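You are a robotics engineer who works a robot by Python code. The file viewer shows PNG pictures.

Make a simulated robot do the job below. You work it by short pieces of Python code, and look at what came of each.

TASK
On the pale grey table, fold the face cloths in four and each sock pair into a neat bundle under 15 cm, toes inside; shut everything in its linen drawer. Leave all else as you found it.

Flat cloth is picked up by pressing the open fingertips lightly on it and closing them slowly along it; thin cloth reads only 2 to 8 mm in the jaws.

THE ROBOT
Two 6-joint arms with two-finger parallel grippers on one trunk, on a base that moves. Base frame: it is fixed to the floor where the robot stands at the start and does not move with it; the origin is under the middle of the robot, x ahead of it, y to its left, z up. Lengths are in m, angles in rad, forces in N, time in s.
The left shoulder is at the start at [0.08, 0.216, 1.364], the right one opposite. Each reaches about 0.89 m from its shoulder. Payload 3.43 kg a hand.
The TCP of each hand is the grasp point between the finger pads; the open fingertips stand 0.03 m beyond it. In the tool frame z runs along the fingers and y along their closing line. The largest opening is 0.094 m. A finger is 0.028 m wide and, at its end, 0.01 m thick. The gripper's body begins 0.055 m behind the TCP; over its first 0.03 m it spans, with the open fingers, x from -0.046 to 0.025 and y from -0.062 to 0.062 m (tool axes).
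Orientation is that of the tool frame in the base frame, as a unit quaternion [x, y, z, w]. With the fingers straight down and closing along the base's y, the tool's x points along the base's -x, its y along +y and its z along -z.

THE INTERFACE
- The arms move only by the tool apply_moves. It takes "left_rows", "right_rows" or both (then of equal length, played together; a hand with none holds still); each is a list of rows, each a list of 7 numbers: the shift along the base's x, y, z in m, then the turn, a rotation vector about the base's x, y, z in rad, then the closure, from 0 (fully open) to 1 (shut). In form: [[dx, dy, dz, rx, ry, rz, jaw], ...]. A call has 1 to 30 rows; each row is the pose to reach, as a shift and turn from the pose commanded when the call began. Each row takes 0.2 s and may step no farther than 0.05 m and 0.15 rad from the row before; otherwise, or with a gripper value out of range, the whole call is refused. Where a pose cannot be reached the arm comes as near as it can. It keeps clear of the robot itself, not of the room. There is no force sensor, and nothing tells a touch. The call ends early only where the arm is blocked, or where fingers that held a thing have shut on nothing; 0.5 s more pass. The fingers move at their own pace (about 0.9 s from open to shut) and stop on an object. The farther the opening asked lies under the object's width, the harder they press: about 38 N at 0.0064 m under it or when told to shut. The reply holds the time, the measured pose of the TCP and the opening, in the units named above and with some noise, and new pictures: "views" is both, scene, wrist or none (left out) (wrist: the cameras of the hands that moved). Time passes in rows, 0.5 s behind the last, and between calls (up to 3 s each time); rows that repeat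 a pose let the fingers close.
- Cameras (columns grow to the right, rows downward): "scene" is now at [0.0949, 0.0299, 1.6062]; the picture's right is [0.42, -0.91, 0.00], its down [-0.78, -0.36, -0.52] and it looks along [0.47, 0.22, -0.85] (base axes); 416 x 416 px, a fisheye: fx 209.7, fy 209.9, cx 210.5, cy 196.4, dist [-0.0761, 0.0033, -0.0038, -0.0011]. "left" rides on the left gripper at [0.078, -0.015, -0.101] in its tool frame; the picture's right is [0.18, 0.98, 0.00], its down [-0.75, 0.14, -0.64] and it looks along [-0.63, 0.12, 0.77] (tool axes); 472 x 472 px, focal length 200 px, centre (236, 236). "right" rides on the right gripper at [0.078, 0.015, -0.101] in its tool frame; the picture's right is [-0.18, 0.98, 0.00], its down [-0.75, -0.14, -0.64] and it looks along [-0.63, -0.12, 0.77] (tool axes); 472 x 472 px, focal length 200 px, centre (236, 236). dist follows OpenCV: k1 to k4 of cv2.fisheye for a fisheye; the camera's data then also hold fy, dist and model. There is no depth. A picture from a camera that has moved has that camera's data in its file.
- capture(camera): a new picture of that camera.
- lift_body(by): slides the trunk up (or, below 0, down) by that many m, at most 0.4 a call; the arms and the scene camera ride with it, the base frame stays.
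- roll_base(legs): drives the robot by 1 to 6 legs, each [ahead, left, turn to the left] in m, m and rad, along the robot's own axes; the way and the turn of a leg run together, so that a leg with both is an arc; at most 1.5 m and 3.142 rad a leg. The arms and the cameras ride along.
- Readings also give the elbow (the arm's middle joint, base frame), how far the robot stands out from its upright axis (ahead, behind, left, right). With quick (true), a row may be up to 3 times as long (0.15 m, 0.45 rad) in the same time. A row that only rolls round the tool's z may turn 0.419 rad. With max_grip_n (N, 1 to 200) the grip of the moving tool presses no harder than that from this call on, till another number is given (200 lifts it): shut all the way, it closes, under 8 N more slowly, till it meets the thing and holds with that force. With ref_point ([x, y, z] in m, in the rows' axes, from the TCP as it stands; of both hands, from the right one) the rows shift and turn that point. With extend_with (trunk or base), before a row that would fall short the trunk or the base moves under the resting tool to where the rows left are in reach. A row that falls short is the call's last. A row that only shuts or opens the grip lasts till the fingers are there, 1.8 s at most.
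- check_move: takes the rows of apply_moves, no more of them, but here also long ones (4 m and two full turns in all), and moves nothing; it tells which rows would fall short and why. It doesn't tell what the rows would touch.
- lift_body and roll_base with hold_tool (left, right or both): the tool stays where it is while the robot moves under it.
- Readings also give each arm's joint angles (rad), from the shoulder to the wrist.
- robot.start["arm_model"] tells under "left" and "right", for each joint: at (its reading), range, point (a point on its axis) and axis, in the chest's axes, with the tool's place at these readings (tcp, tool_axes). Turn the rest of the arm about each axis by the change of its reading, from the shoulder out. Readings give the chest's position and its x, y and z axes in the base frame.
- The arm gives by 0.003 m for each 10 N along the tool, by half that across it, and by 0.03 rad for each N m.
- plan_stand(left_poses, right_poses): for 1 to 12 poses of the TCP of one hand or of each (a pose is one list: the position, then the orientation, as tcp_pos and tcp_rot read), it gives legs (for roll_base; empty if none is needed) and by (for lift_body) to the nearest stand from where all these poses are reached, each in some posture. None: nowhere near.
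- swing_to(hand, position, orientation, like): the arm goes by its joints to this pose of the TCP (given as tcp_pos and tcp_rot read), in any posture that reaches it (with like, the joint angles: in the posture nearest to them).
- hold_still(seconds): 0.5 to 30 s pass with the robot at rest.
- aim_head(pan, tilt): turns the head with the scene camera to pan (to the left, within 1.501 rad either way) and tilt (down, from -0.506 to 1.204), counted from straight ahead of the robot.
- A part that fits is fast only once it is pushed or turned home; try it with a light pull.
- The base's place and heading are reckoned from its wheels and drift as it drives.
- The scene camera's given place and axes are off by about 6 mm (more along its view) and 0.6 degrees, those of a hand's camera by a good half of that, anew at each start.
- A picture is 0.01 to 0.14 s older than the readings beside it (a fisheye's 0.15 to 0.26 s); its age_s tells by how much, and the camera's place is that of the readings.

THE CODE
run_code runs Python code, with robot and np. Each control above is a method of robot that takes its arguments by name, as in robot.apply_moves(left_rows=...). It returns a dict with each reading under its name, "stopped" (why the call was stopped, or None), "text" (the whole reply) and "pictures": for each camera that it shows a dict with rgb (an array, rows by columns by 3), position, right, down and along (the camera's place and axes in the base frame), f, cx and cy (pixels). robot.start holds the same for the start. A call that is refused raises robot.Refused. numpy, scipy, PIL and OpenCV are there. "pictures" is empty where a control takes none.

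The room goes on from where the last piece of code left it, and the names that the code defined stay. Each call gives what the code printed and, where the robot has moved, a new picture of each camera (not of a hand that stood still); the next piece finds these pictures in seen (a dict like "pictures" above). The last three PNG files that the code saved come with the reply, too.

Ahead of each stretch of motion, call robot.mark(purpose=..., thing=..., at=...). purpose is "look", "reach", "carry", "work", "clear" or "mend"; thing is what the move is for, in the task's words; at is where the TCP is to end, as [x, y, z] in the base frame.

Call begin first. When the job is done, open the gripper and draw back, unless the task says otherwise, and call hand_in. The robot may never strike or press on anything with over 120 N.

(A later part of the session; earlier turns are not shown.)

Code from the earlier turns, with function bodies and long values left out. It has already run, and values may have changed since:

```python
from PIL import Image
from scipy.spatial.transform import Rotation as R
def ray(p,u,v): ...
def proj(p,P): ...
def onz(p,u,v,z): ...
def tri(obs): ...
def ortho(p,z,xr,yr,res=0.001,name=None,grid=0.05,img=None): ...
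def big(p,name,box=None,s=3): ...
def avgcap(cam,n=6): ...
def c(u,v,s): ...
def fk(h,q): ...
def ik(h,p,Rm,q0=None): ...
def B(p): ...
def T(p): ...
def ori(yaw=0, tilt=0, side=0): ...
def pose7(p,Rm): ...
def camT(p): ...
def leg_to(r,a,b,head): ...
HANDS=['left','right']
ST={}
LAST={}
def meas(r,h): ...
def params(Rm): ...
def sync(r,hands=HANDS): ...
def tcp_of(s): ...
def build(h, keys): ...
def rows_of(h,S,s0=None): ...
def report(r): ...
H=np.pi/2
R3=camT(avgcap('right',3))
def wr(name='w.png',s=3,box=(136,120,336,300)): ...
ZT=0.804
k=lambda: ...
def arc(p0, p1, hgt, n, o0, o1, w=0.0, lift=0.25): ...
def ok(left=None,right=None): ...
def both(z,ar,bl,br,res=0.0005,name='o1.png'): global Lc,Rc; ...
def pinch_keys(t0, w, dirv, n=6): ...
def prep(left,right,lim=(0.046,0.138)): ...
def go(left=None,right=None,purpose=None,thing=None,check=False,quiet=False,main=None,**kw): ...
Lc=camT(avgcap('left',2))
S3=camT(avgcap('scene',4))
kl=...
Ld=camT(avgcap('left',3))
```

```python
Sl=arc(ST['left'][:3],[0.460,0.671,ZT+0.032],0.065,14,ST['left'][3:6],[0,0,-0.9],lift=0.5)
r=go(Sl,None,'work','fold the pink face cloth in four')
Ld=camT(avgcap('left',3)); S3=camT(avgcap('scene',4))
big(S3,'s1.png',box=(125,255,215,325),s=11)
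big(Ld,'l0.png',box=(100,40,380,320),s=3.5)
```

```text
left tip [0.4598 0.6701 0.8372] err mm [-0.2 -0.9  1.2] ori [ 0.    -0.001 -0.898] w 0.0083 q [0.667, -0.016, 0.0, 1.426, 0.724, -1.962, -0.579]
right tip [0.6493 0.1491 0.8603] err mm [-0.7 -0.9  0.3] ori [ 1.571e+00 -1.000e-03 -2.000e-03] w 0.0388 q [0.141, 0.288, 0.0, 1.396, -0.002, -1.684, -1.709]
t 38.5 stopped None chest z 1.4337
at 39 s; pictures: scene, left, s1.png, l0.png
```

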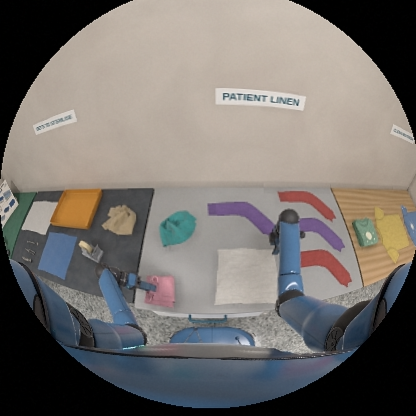

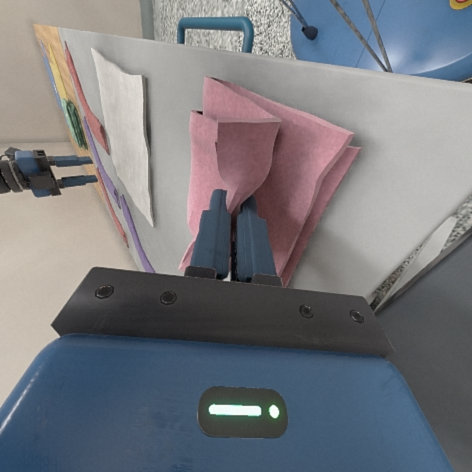

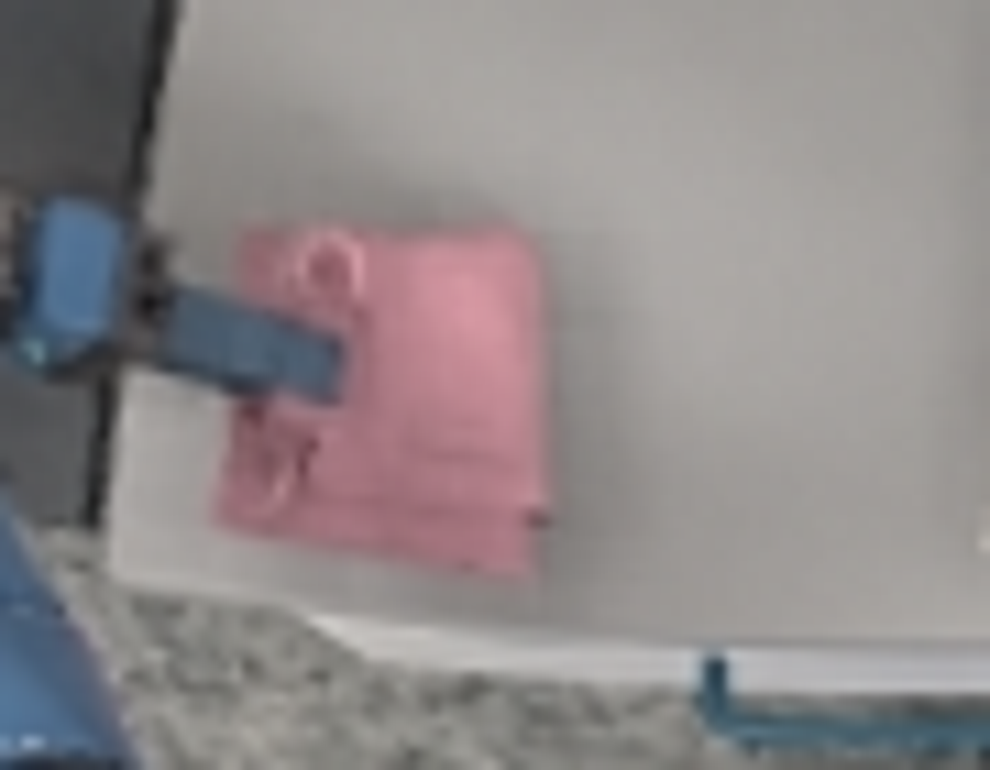

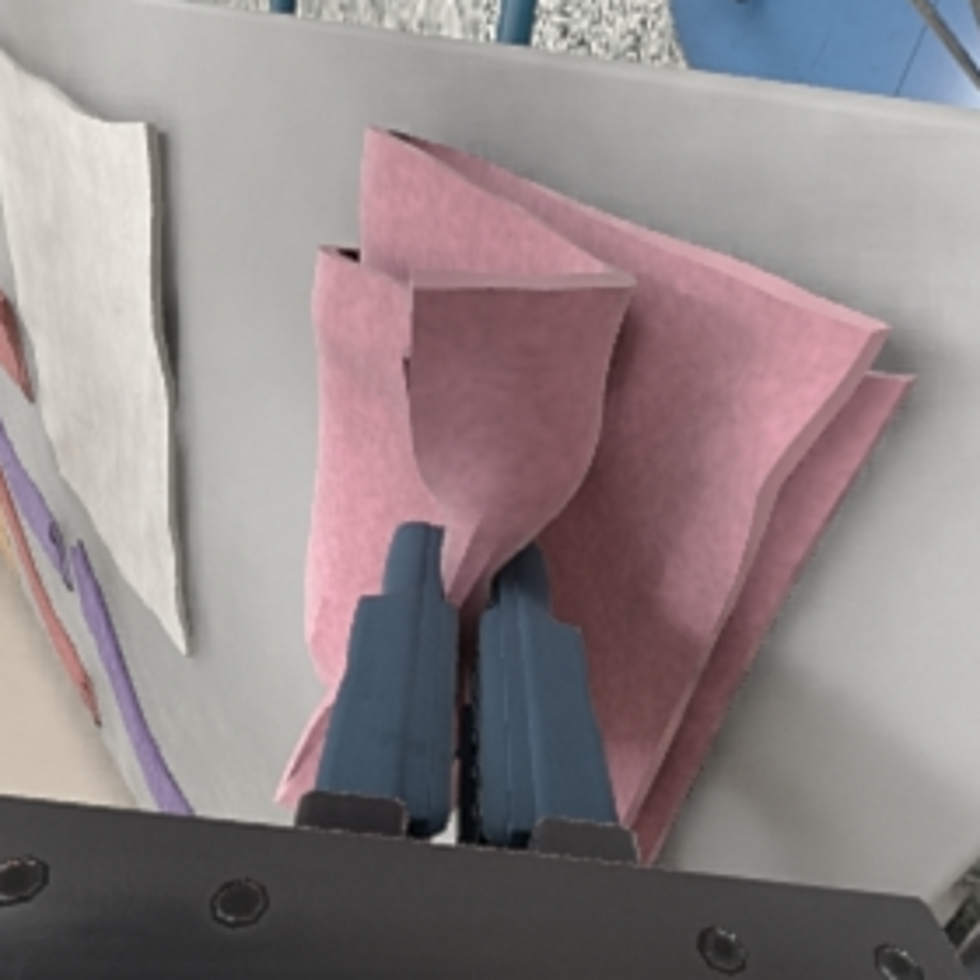

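```python
kl=[(2,dict(w=0.03,d=[0,0.002,0.004])),(5,dict(w=0.035,d=[0,0.038,0.002],side=-0.8)),(7,dict(d=[0,0.025,0.02],side=-0.65)),(12,dict(p=[0.50,0.70,0.91],side=-0.15,w=0.04))]
r=go(kl,None,'clear','pink face cloth')
Ld=camT(avgcap('left',3)); S3=camT(avgcap('scene',4))
big(Ld,'l0.png',box=(100,0,380,280),s=3.5)
both(0.814,(0.33,0.72),(0.5,0.8),(0.05,0.45))
```

```text
Traceback (most recent call last):
  File "code31", line 3, in <module>
    r=go(kl,None,'clear','pink face cloth')
  File "code24", line 23, in go
    if 'every row is in reach' not in t and not kw.pop('force',False): raise Exception(t)
                                                                       ^^^^^^^^^^^^^^^^^^
Exception: left hand would fall short: row 7 (row 7: joint 5 at its end (1 is at the shoulder); short by 0.009 m and 0.035 rad; another posture of the arm reaches the last pose; with extend_with the robot looks for a place from which the rows are in reach)
at 39 s; pictures: scene
```

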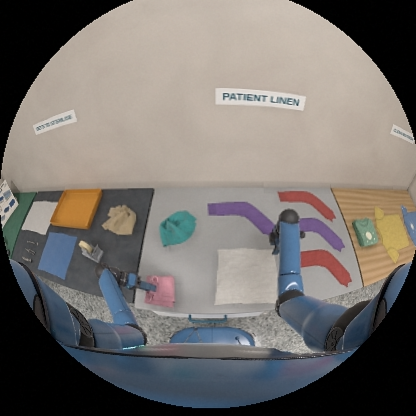

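```python
kl=[(2,dict(w=0.03,d=[0,0.002,0.004])),(5,dict(w=0.035,d=[0,0.038,0.001],side=-0.72,tilt=0.05)),(7,dict(d=[0,0.025,0.018],side=-0.52,tilt=0.1)),(12,dict(p=[0.50,0.70,0.90],side=-0.1,w=0.04))]
r=go(kl,None,'clear','pink face cloth')
Ld=camT(avgcap('left',3)); S3=camT(avgcap('scene',4))
big(Ld,'l0.png',box=(100,0,380,280),s=3.5)
both(0.814,(0.33,0.72),(0.5,0.8),(0.05,0.45))
```

```text
left tip [0.5002 0.6991 0.901 ] err mm [ 0.2 -0.9  1. ] ori [-0.002  0.104 -0.097] w 0.0405 q [0.269, -0.159, 0.0, 2.047, 0.124, -1.812, -0.234]
right tip [0.6492 0.1491 0.8603] err mm [-0.8 -0.9  0.3] ori [ 1.571e+00 -1.000e-03 -2.000e-03] w 0.0388 q [0.141, 0.288, 0.0, 1.396, -0.002, -1.684, -1.709]
t 41.5 stopped None chest z 1.4337
at 41 s; pictures: scene, left, l0.png, o1.png
```

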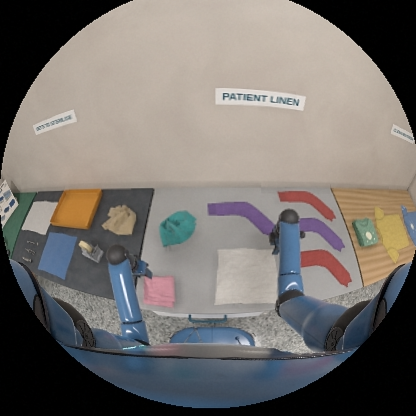

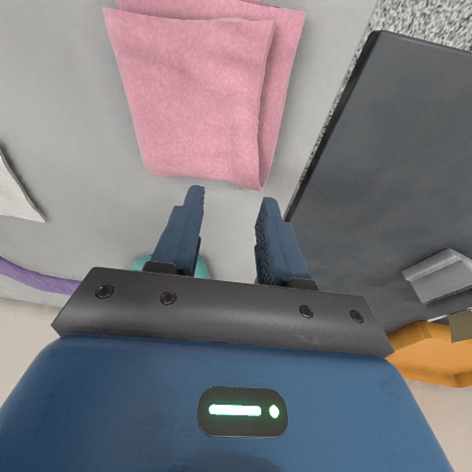

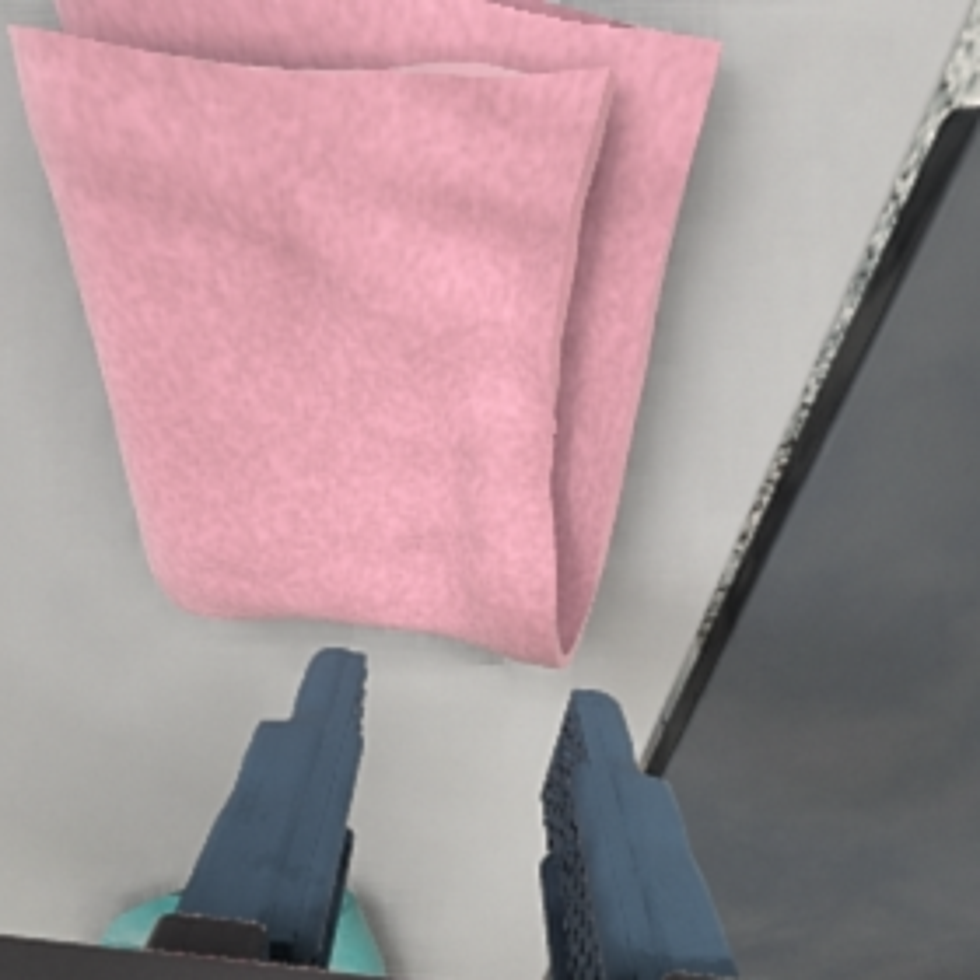

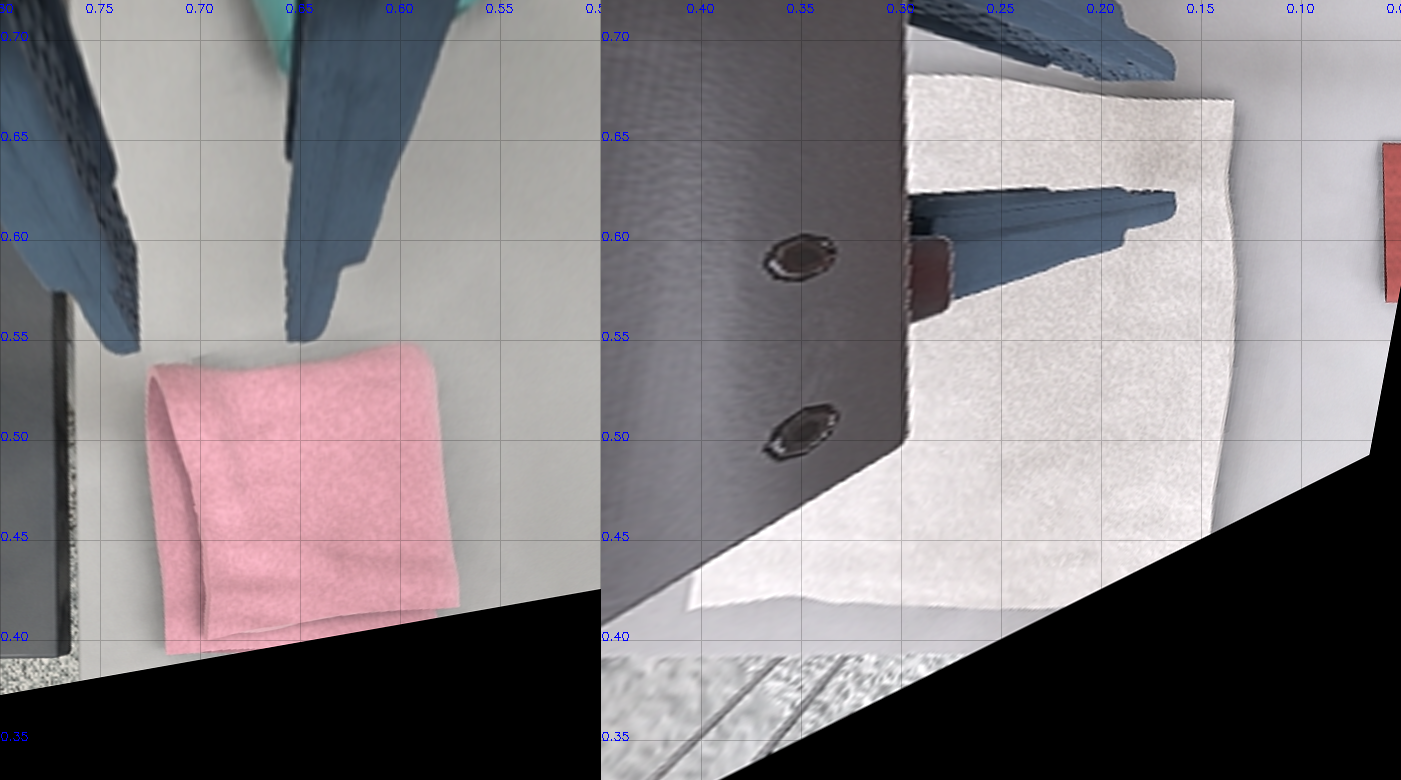

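```python
kl=[(6,dict(p=[0.60,0.53,0.885],yaw=-0.8,tilt=0.04,side=-0.03)),(12,dict(p=[0.662,0.385,0.835],yaw=-H,tilt=0,side=0)),(15,dict(z=0.802)),(16,{})]+pinch_keys(16,0.04,[-1,0])
kr=[(8,{}),(12,dict(p=[0.655,0.154,0.835])),(15,dict(z=0.802)),(16,{})]+pinch_keys(16,0.04,[-1,0])
r=go(kl,kr,'reach','white face cloth'); wr()
```

```text
left tip [0.6448 0.3836 0.8039] err mm [-0.2 -1.4  1.9] ori [-1.57   0.006 -0.002] w 0.0041 q [-0.527, 0.531, 0.0, 0.834, -0.002, -1.358, -1.045]
right tip [0.6383 0.1534 0.8038] err mm [ 0.3 -0.6  1.8] ori [ 1.572e+00 -1.000e-03 -2.000e-03] w 0.0041 q [0.134, 0.267, 0.0, 1.246, -0.002, -1.513, -1.703]
t 46.8 stopped None chest z 1.4338
at 47 s; pictures: scene, right, left, w.png
```

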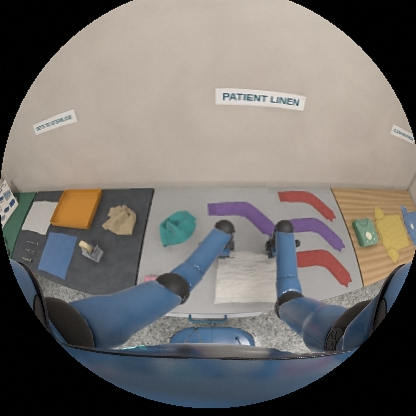

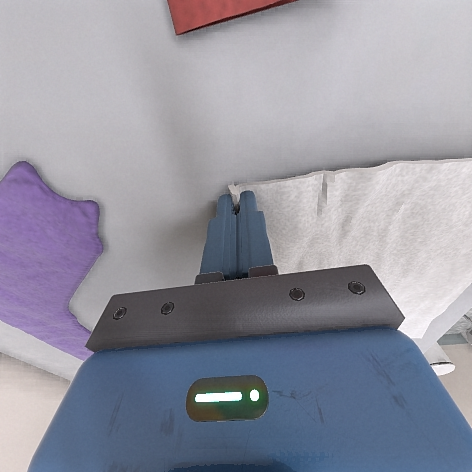

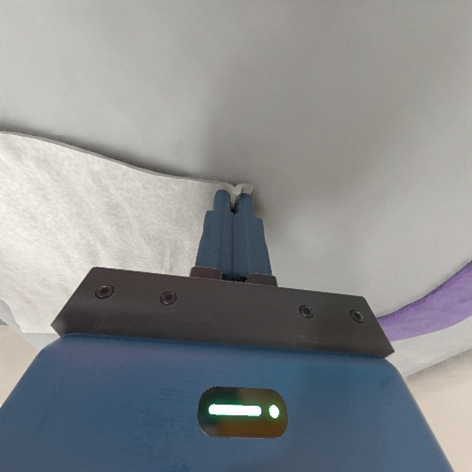

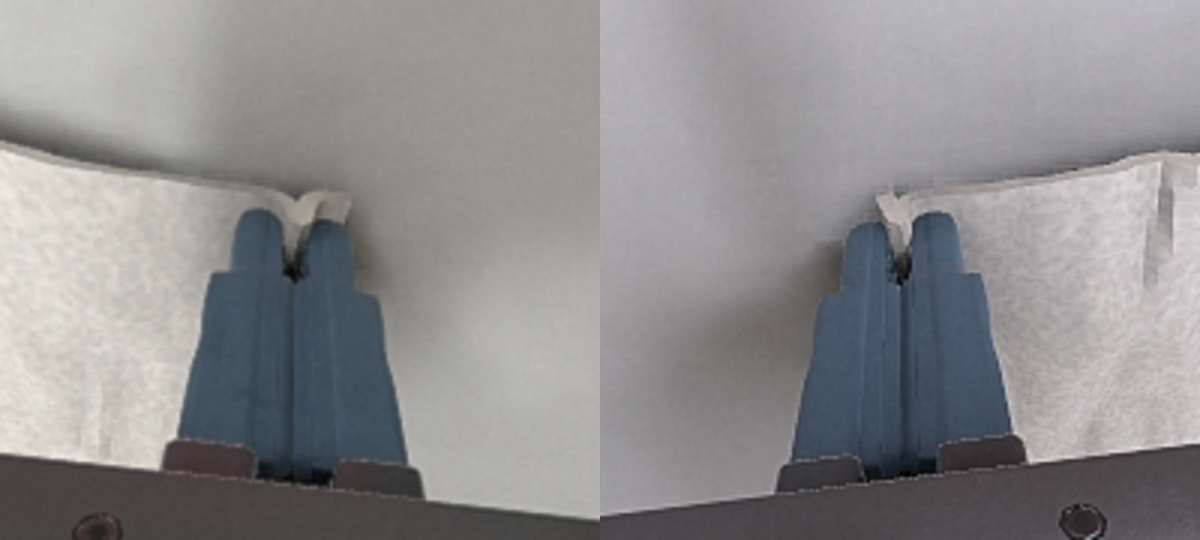

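```python
def chain(h,S,keys):
    s0=ST[h].copy(); ST[h]=S[-1].copy()
    try: S2_=build(h,keys)
    finally: ST[h]=s0
    return np.vstack([S,S2_])
Sl=arc(ST['left'][:3],[0.456,0.396,ZT+0.022],0.075,14,ST['left'][3:6],[-H,0.5,-0.2],lift=0.5)
Sr=arc(ST['right'][:3],[0.444,0.166,ZT+0.022],0.075,14,ST['right'][3:6],[H,0.5,-0.2],lift=0.5)
rel=lambda: [(1,{}),(3,dict(w=0.03,d=[-0.003,0,0.003],tilt=0.48)),(5,dict(w=0.035,d=[-0.018,0,0.002],tilt=0.35)),(7,dict(d=[-0.016,0,0.02],tilt=0.22))]
Sl=chain('left',Sl,rel()+[(11,dict(p=[0.46,0.45,0.885],tilt=0.15,side=-0.05))])
Sr=chain('right',Sr,rel()+[(11,dict(p=[0.45,0.16,0.885],tilt=0.12,side=-0.1))])
r=go(Sl,Sr,'work','fold the white face cloth in half')
both(0.814,(0.33,0.62),(0.2,0.5),(0.05,0.35))
S3=camT(avgcap('scene',4)); ortho(S3,0.813,(0.3,0.95),(0.05,0.8),res=0.0007,name='o2.png');
```

```text
left tip [0.4594 0.4491 0.8868] err mm [-0.6 -0.9  1.8] ori [-1.575  0.154 -0.052] w 0.0338 q [-0.674, -0.164, 0.0, 2.004, -0.056, -1.688, -0.911]
right tip [0.4492 0.1583 0.8854] err mm [-0.8 -1.7  0.4] ori [ 1.573  0.115 -0.098] w 0.0333 q [0.14, -0.347, 0.0, 2.152, -0.08, -1.677, -1.726]
t 52.4 stopped None chest z 1.4337
at 52 s; pictures: scene, right, left, o1.png, o2.png
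```

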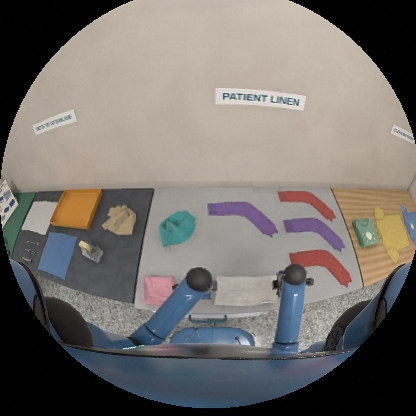

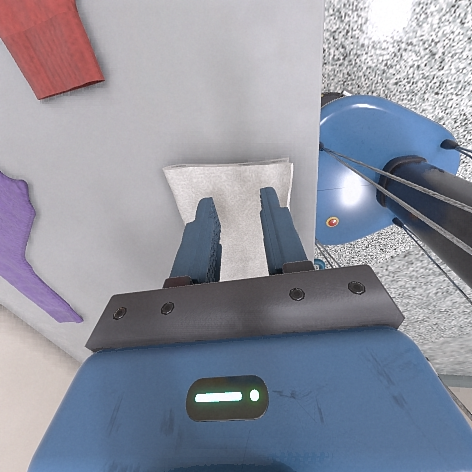

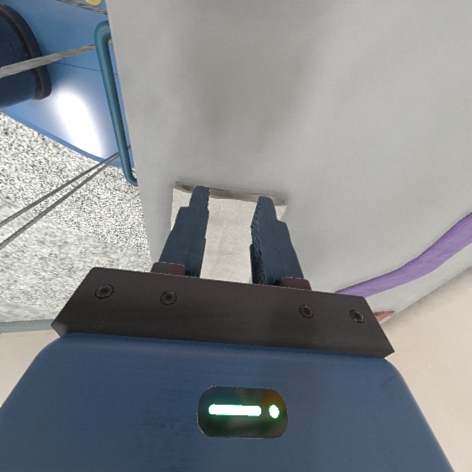

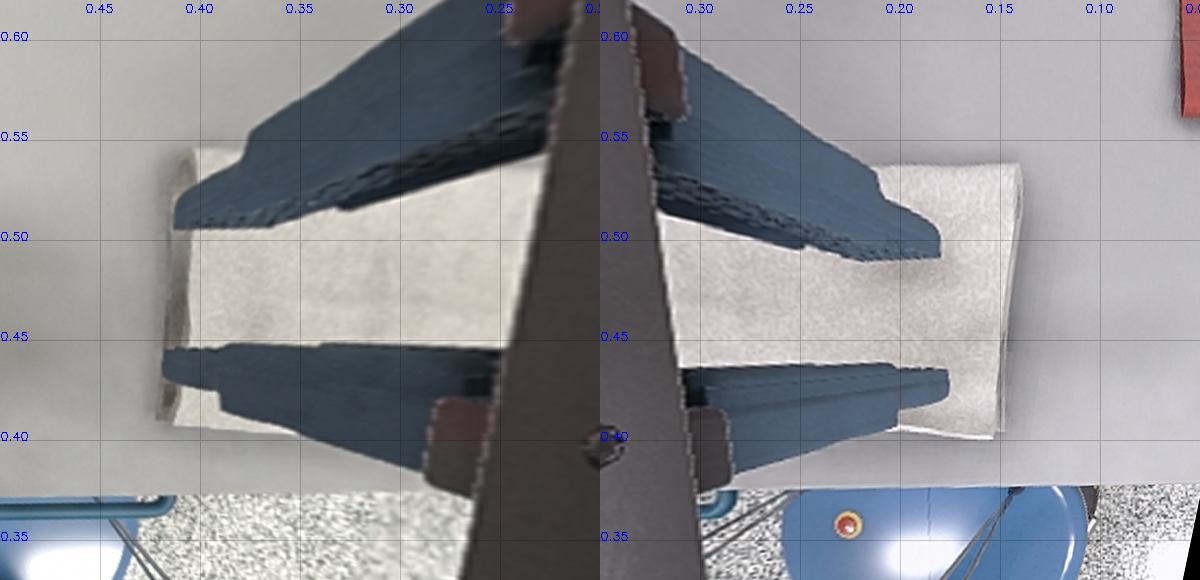

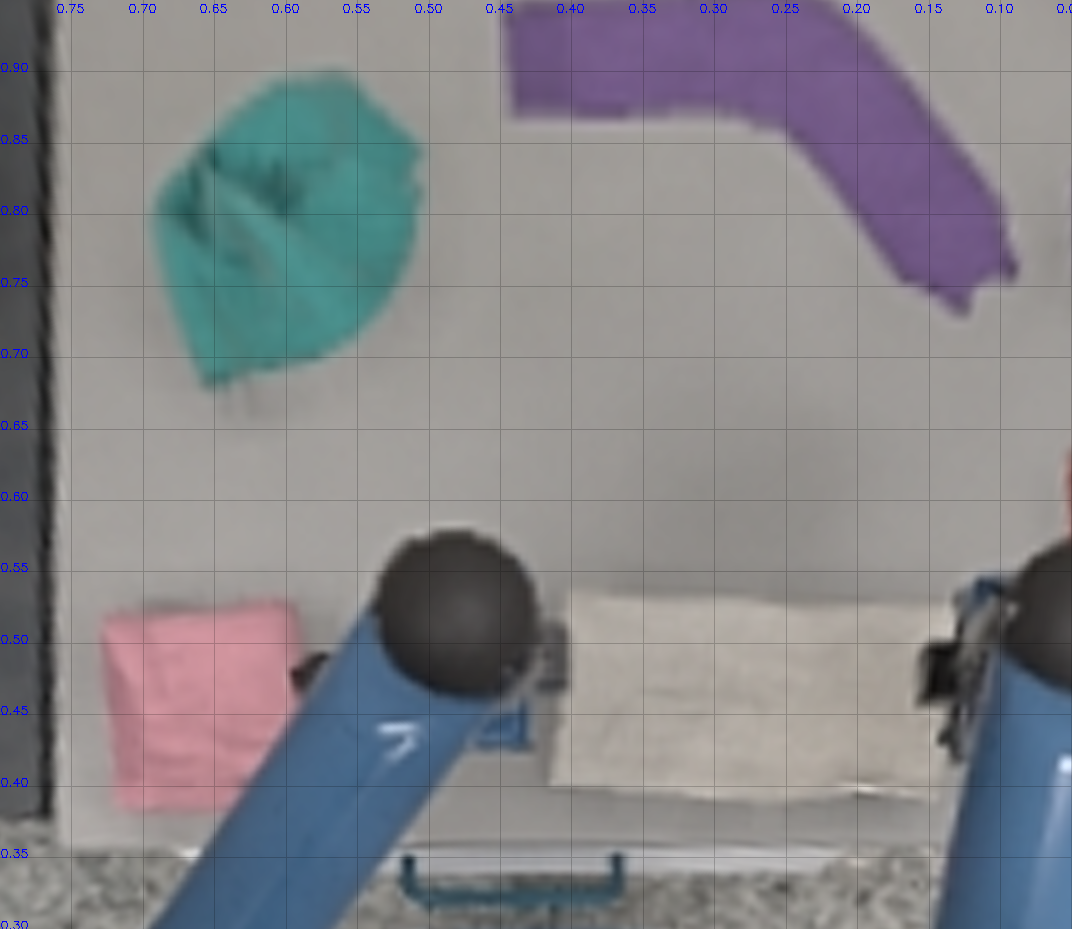

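```python
def scoop_keys(t0,c0,dirv,w,leankey,sgn,z=0.8025):
    # outer finger stays on the table, inner finger stays put; dirv points into the cloth
    c0=np.array(c0,float); dv=np.array(dirv,float)
    ks=[]
    for dt,ww,ln,sh in [(1,w-0.004,0.085,0.0015),(5,(w+0.006)/2,0.13,(w-0.006)/4),(8,0.013,0.24,(w-0.013)/2),(9,0.0,0.26,(w-0.008)/2),(11,0.0,0.26,(w-0.004)/2)]:
        ks.append((t0+dt,{'p':[*(c0+dv*sh),z],'w':ww,leankey:sgn*ln}))
    return ks
kr=[(6,dict(p=[0.472,0.29,0.875],yaw=0.8,tilt=0.05,side=-0.09,w=0.05)),(12,dict(p=[0.472,0.391,0.835],yaw=0,tilt=0,side=-0.085,w=0.058)),(15,dict(z=0.8025))]+scoop_keys(15,[0.472,0.391],[0,-1],0.058,'side',-1)
kl=[(7,dict(p=[0.60,0.56,0.92],yaw=-0.85,tilt=0.35,side=0)),(16,dict(p=[0.77,0.61,0.94],yaw=0,tilt=0.5,w=0.06))]
r=go(kl,kr,'reach','white face cloth',main='right')
Lt=camT(avgcap('left',4)); Rd=camT(avgcap('right',2))
big(Lt,'l0.png',box=(80,20,400,300),s=3.5); big(Rd,'r0.png',box=(100,40,380,320),s=2)
```

```text
left tip [0.769  0.6094 0.9409] err mm [-1.  -0.6  0.9] ori [0.001 0.504 0.002] w 0.0598 q [-0.079, 0.312, 0.0, 1.52, -0.038, -1.332, 0.073]
right tip [0.472  0.3646 0.8048] err mm [-0.   0.6  2.3] ori [-0.001  0.005 -0.256] w 0.0092 q [-0.653, -0.019, 0.0, 1.585, -0.208, -1.717, 0.642]
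t 58.2 stopped None chest z 1.4338
at 58 s; pictures: scene, right, left, l0.png, r0.png
```

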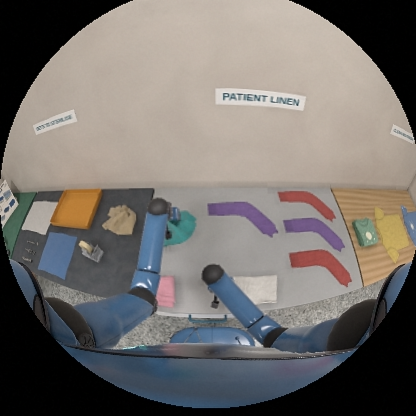

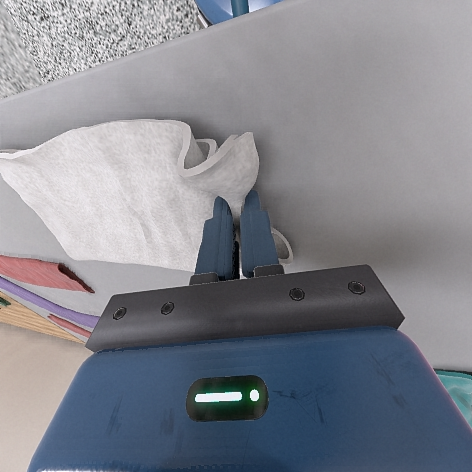

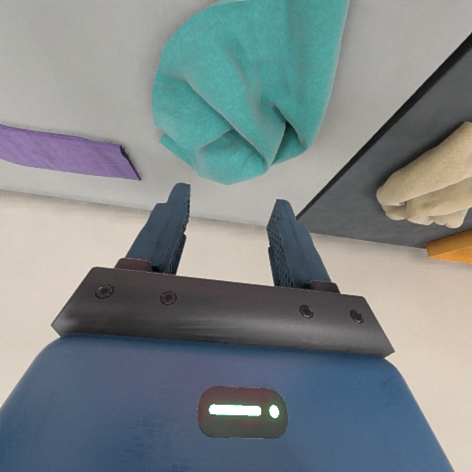

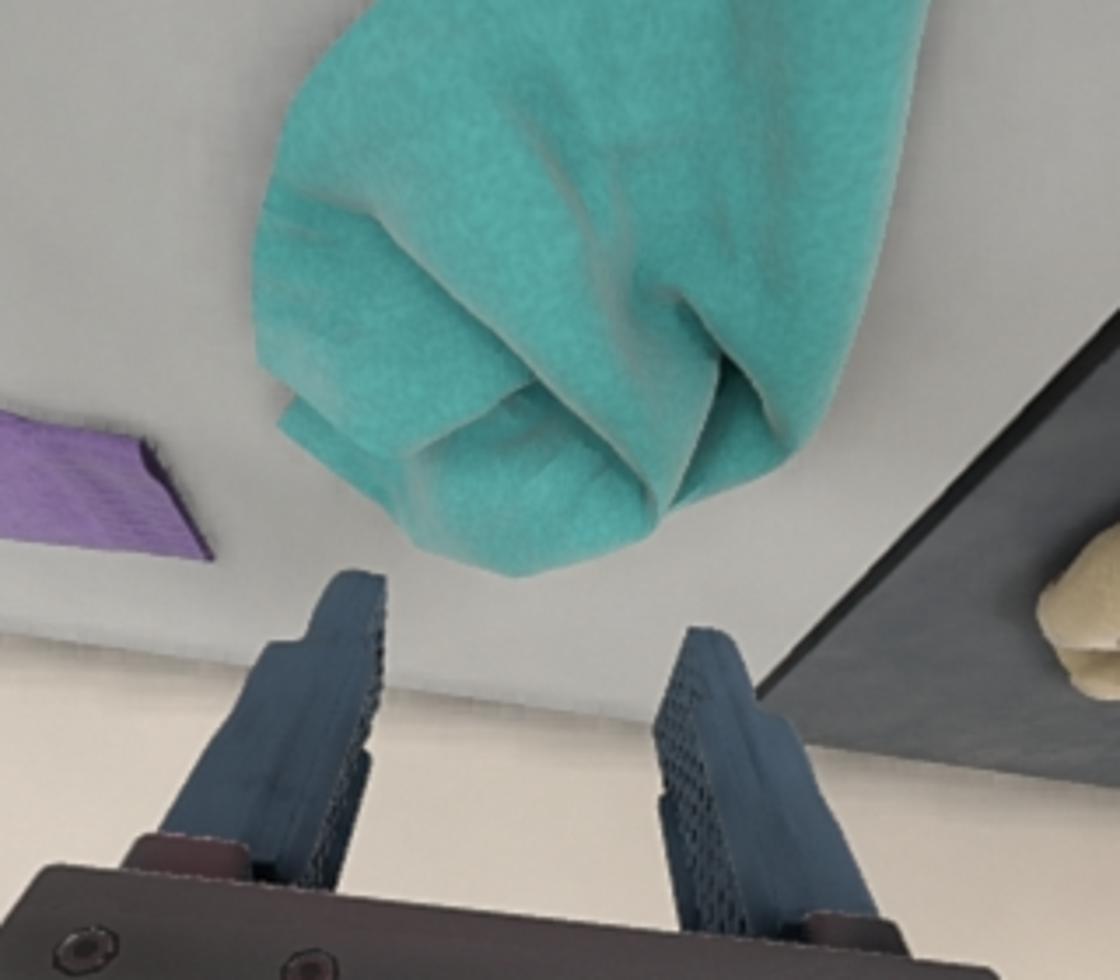

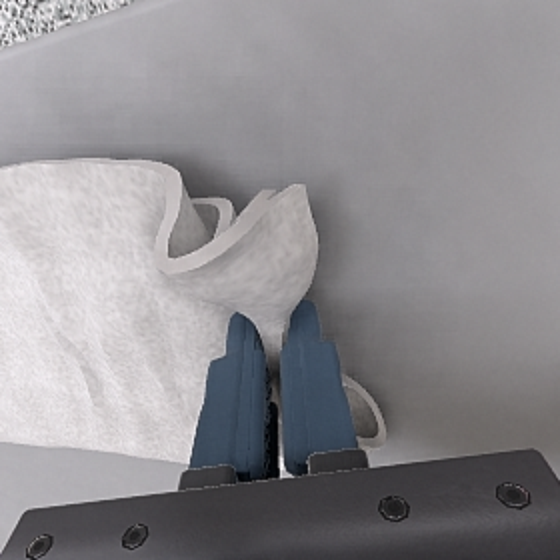

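```python
Sr=arc(ST['right'][:3],[0.467,0.193,ZT+0.032],0.065,14,ST['right'][3:6],[0,0,0.88],lift=0.5)
Sr=chain('right',Sr,[(1,{}),(3,dict(w=0.03,d=[0,-0.002,0.004])),(6,dict(w=0.035,d=[0,-0.038,0.001],side=0.72,tilt=0.05)),(8,dict(d=[0,-0.025,0.018],side=0.52,tilt=0.1)),(13,dict(p=[0.49,0.20,0.90],side=0.1,w=0.04))])
r=go(None,Sr,'work','fold the white face cloth in four')
Rd=camT(avgcap('right',2))
Image.fromarray(np.hstack([ortho(Lt,0.82,(0.65,0.95),(0.45,0.75),res=0.0004),ortho(Rd,0.82,(0.33,0.63),(0.05,0.35),res=0.0004)])).save('o1.png')
big(R3,'r0.png',box=(50,220,190,330),s=7); big(Lc,'l0.png',s=1)
```

```text
left tip [0.77   0.6094 0.941 ] err mm [-0.  -0.6  1. ] ori [-0.001  0.503  0.001] w 0.0598 q [-0.079, 0.314, 0.0, 1.518, -0.038, -1.333, 0.073]
right tip [0.4897 0.1996 0.9005] err mm [-0.3 -0.4  0.5] ori [-0.004  0.106  0.097] w 0.0398 q [0.134, -0.22, 0.0, 2.1, 0.112, -1.784, -0.091]
t 64.1 stopped None chest z 1.4337
at 64 s; pictures: scene, right, o1.png, r0.png, l0.png
```

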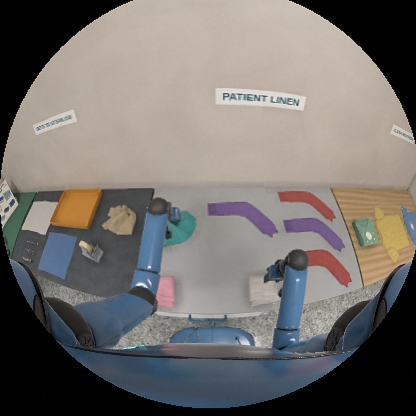

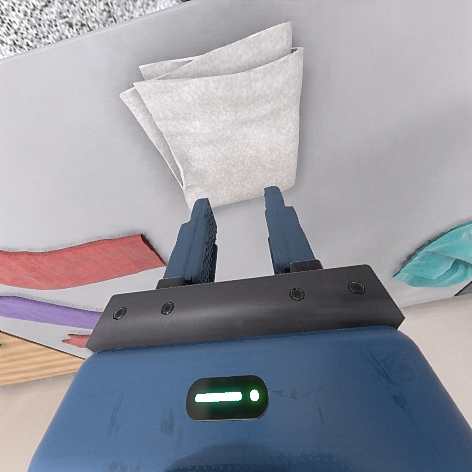

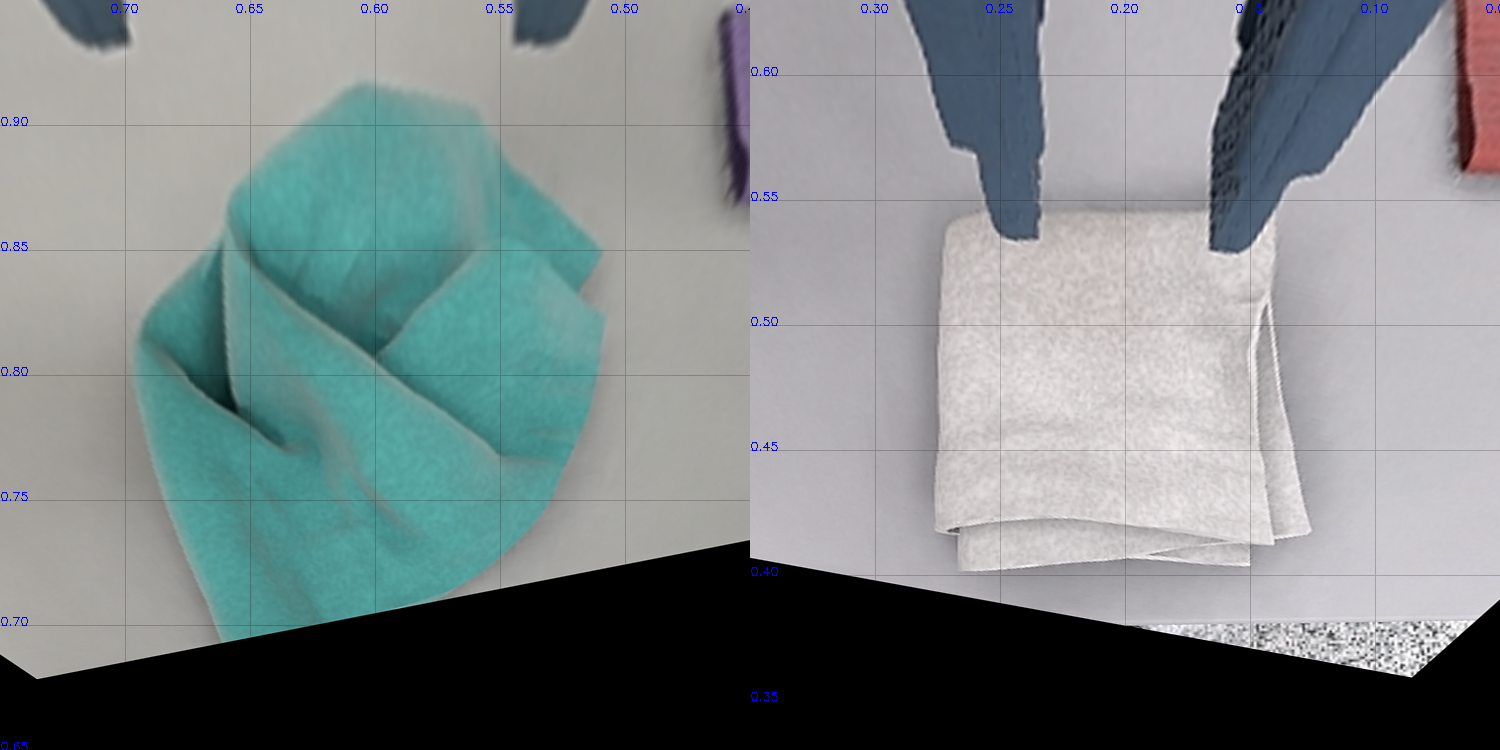

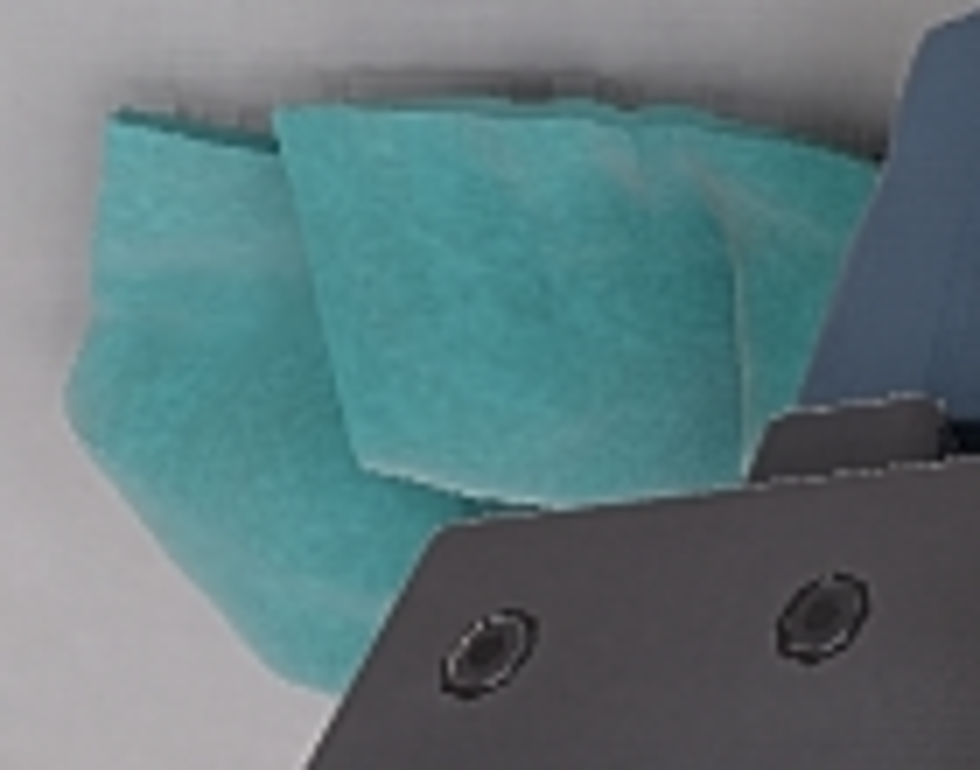

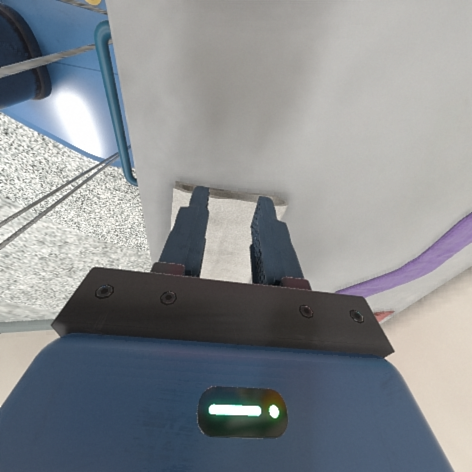

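```python
print(LAST['r']['time'],{h:np.round(ST[h],3) for h in HANDS})
def cb(u,v,box,s): return (box[0]+(u+0.5)/s-0.5,box[1]+(v+0.5)/s-0.5)
print('C1',tri([(Lt,*cb(259,366,(80,20),3.5)),(R3,*cb(274,105,(50,220),7))]))
print('C2',tri([(Lt,*cb(277,428,(80,20),3.5)),(R3,*cb(107,117,(50,220),7))]))
print('C1 bend',tri([(Lt,*cb(402,457,(80,20),3.5)),(R3,*cb(360,465,(50,220),7))]))
def azo(az,tilt,roll=0,side=0):
    # fingers lean toward azimuth az by tilt; roll about the tool's z (0: camera on the near side)
    return params(R.from_rotvec([0,0,az]).as_matrix()@ori(roll,tilt,side))
def reach(h,p,o,chz,ch=None):
    ch=T(LAST['r']['chest position']) if ch is None else np.array([*ch,0.0]); ch[2]=chz
    s=np.r_[p,o,0]; tp,Rm=tcp_of(s); q,e=ik(h,tp-ch,Rm,[0,0.3,0,1.3,0,-1.4,0]); return np.round(q,2),round(e,4)
for chz in [1.37,1.334,1.3]:
    for t in [0.4,0.5,0.6]:
        print(chz,t,reach('right',[0.812,0.527,0.81],azo(0.2,t),chz),reach('left',[0.85,0.53,0.81],azo(0,t-0.2),chz))
```

```text
64.1 {'left': array([0.77, 0.61, 0.94, 0.  , 0.5 , 0.  , 0.06]), 'right': array([0.49, 0.2 , 0.9 , 0.  , 0.1 , 0.1 , 0.04])}
C1 (array([0.82036682, 0.50958619, 0.81999319]), [array([ 0.3, -2.7]), array([-3.1,  1.3])])
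C2 (array([0.85017015, 0.50909214, 0.81676462]), [array([ 0.3, -2.2]), array([-2.9,  1.2])])
C1 bend (array([0.82356822, 0.56052524, 0.84588594]), [array([ 0.2, -1.1]), array([-1.1,  0.7])])
1.37 0.4 (array([-0.51,  0.95,  0.  ,  0.22, -0.17, -0.76,  0.41]), np.float64(0.0099)) (array([-0.18,  0.97,  0.  ,  0.22, -0.04, -0.95,  0.2 ]), np.float64(0.0134))
1.37 0.5 (array([-0.52,  0.89,  0.  ,  0.29, -0.23, -0.72,  0.47]), np.float64(0.0)) (array([-0.19,  0.96,  0.  ,  0.22, -0.07, -0.88,  0.23]), np.float64(0.0002))
1.37 0.6 (array([-0.54,  0.73,  0.  ,  0.56, -0.28, -0.74,  0.49]), np.float64(0.0)) (array([-0.2 ,  0.74,  0.  ,  0.63, -0.09, -0.98,  0.24]), np.float64(0.0))
1.334 0.4 (array([-0.51,  0.88,  0.  ,  0.47, -0.15, -0.97,  0.37]), np.float64(0.0)) (array([-0.18,  1.02,  0.  ,  0.22, -0.04, -1.04,  0.2 ]), np.float64(0.0006))
1.334 0.5 (array([-0.52,  0.75,  0.  ,  0.68, -0.19, -0.97,  0.39]), np.float64(0.0)) (array([-0.19,  0.8 ,  0.  ,  0.66, -0.06, -1.16,  0.21]), np.float64(0.0))
1.334 0.6 (array([-0.54,  0.67,  0.  ,  0.8 , -0.24, -0.91,  0.43]), np.float64(0.0)) (array([-0.2 ,  0.69,  0.  ,  0.84, -0.08, -1.13,  0.22]), np.float64(0.0))
1.3 0.4 (array([-0.51,  0.82,  0.  ,  0.7 , -0.13, -1.14,  0.34]), np.float64(0.0)) (array([-0.18,  0.89,  0.  ,  0.61, -0.04, -1.3 ,  0.19]), np.float64(0.0))
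1.3 0.5 (array([-0.52,  0.72,  0.  ,  0.85, -0.17, -1.1 ,  0.37]), np.float64(0.0)) (array([-0.19,  0.77,  0.  ,  0.83, -0.06, -1.3 ,  0.2 ]), np.float64(0.0))
1.3 0.6 (array([-0.54,  0.64,  0.  ,  0.95, -0.22, -1.03,  0.39]), np.float64(0.0)) (array([-0.2 ,  0.67,  0.  ,  0.97, -0.08, -1.25,  0.21]), np.float64(0.0))
at 64 s; pictures: none, as the robot has not moved
```

```python
def O(o): return dict(yaw=o[0],tilt=o[1],side=o[2])
oR=azo(0.2,0.55)
kr=[(5,dict(p=[0.65,0.36,0.93],**O(azo(0.1,0.35)))),(11,dict(p=[0.795,0.52,0.945],w=0.045,**O(oR)))]
kl=[(8,dict(p=[0.80,0.72,1.0],tilt=0.5,w=0.045))]
r=go(kl,kr,'reach','teal face cloth',main='right')
r=robot.lift_body(by=-0.09); LAST['r']=r
for h in HANDS: ST[h][2]-=0.09
report(r)
Rd=camT(avgcap('right',3)); Ld=camT(avgcap('left',3))
big(Rd,'r0.png',box=(100,60,380,320),s=3.5); big(Ld,'l0.png',box=(0,0,380,320),s=2.5)
```

```text
left tip [0.7999 0.7195 1.0008] err mm [-0.1 -0.5  0.8] ori [-0.003  0.503  0.   ] w 0.0439 q [0.15, 0.445, 0.0, 1.51, 0.073, -1.456, -0.145]
right tip [0.7944 0.5191 0.945 ] err mm [-0.6 -0.9  0. ] ori [0.237 0.537 0.128] w 0.0457 q [-0.529, 0.599, 0.0, 1.058, -0.183, -1.134, 0.363]
t 67.2 stopped None chest z 1.4337
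left tip [0.7999 0.7195 0.9118] err mm [-0.1 -0.5  1.8] ori [-0.003  0.503  0.   ] w 0.0439 q [0.15, 0.447, 0.0, 1.508, 0.073, -1.456, -0.147]
right tip [0.7943 0.5191 0.8561] err mm [-0.7 -0.9  1.1] ori [0.237 0.537 0.128] w 0.0457 q [-0.529, 0.6, 0.0, 1.056, -0.183, -1.136, 0.363]
t 68.8 stopped None chest z 1.3442
at 69 s; pictures: scene, right, left, r0.png, l0.png
```

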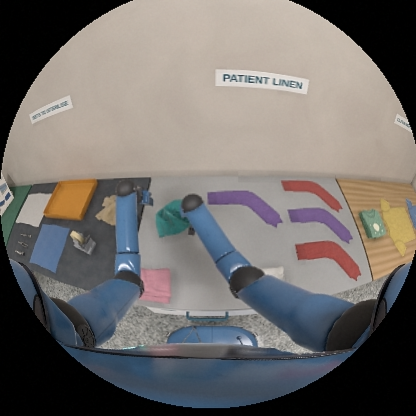

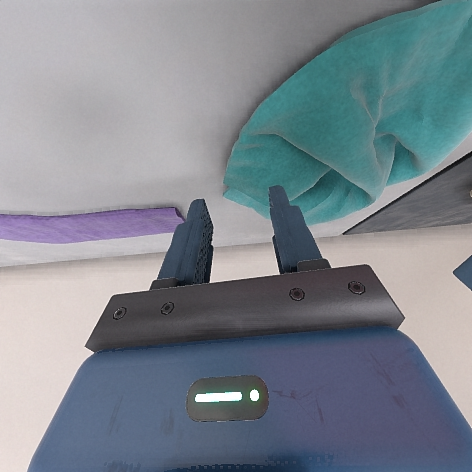

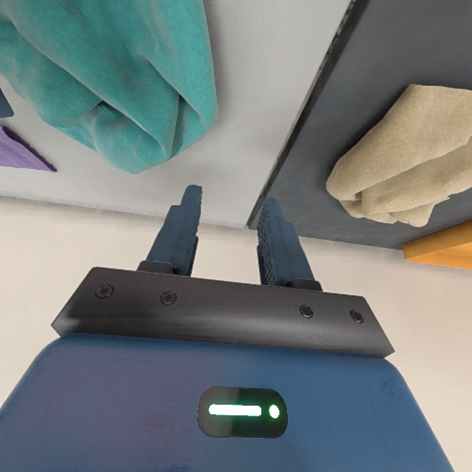

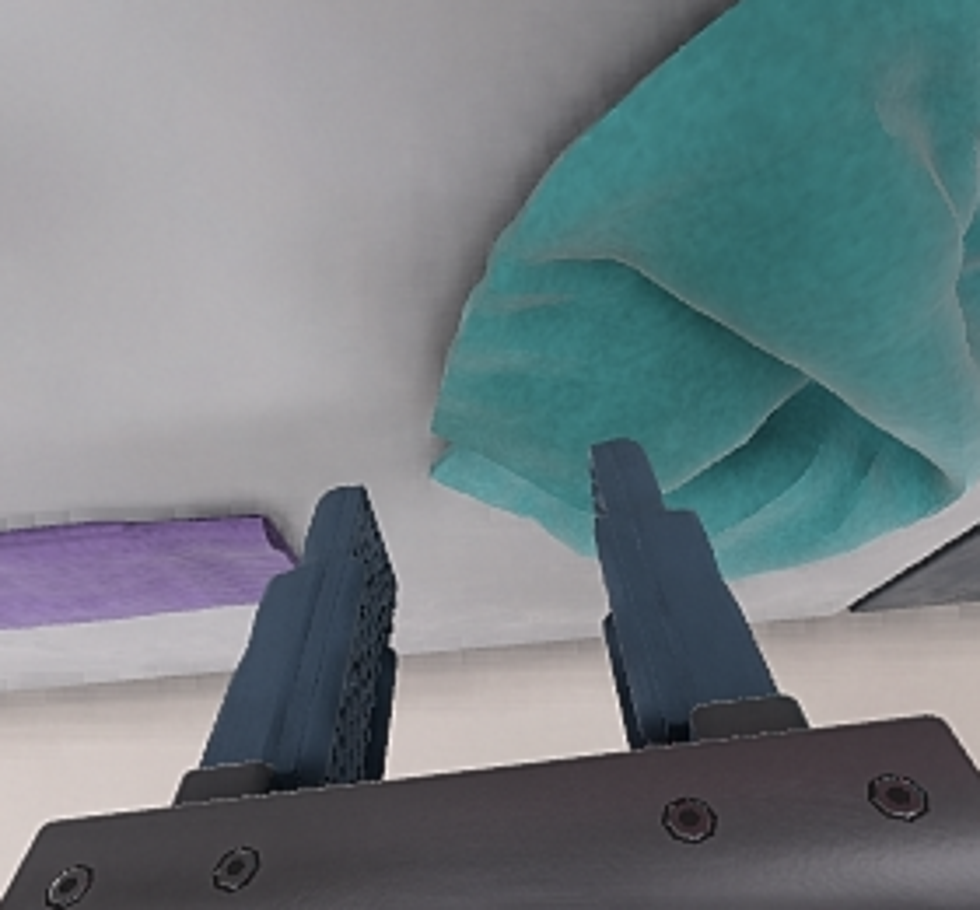

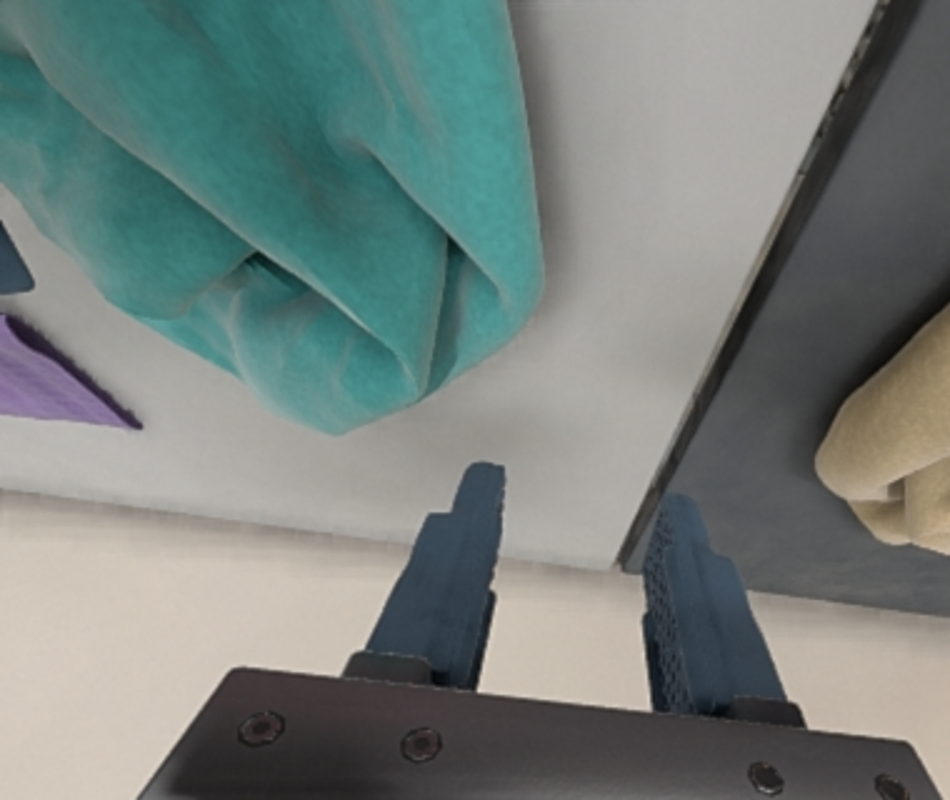

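```python
kr=[(4,dict(p=[0.812,0.526,0.8105])),(5,{})]+pinch_keys(5,0.045,[-0.1,0.5])+[(17,dict(d=[-0.02,-0.01,0.03]))]
r=go(None,kr,'reach','teal face cloth')
Rd=camT(avgcap('right',2)); Ld=camT(avgcap('left',2))
big(Rd,'r0.png',box=(100,20,420,320),s=3); big(Ld,'l0.png',box=(0,0,380,320),s=2.5)
```

```text
left tip [0.8003 0.7197 0.9107] err mm [ 0.3 -0.3  0.7] ori [-0.003  0.503  0.   ] w 0.0439 q [0.15, 0.445, 0.0, 1.506, 0.073, -1.454, -0.147]
right tip [0.7897 0.5251 0.8405] err mm [-0.4 -0.6  0. ] ori [0.236 0.538 0.124] w 0.0027 q [-0.543, 0.599, 0.0, 1.011, -0.201, -1.094, 0.389]
t 73.2 stopped None chest z 1.3442
at 73 s; pictures: scene, right, r0.png, l0.png
```

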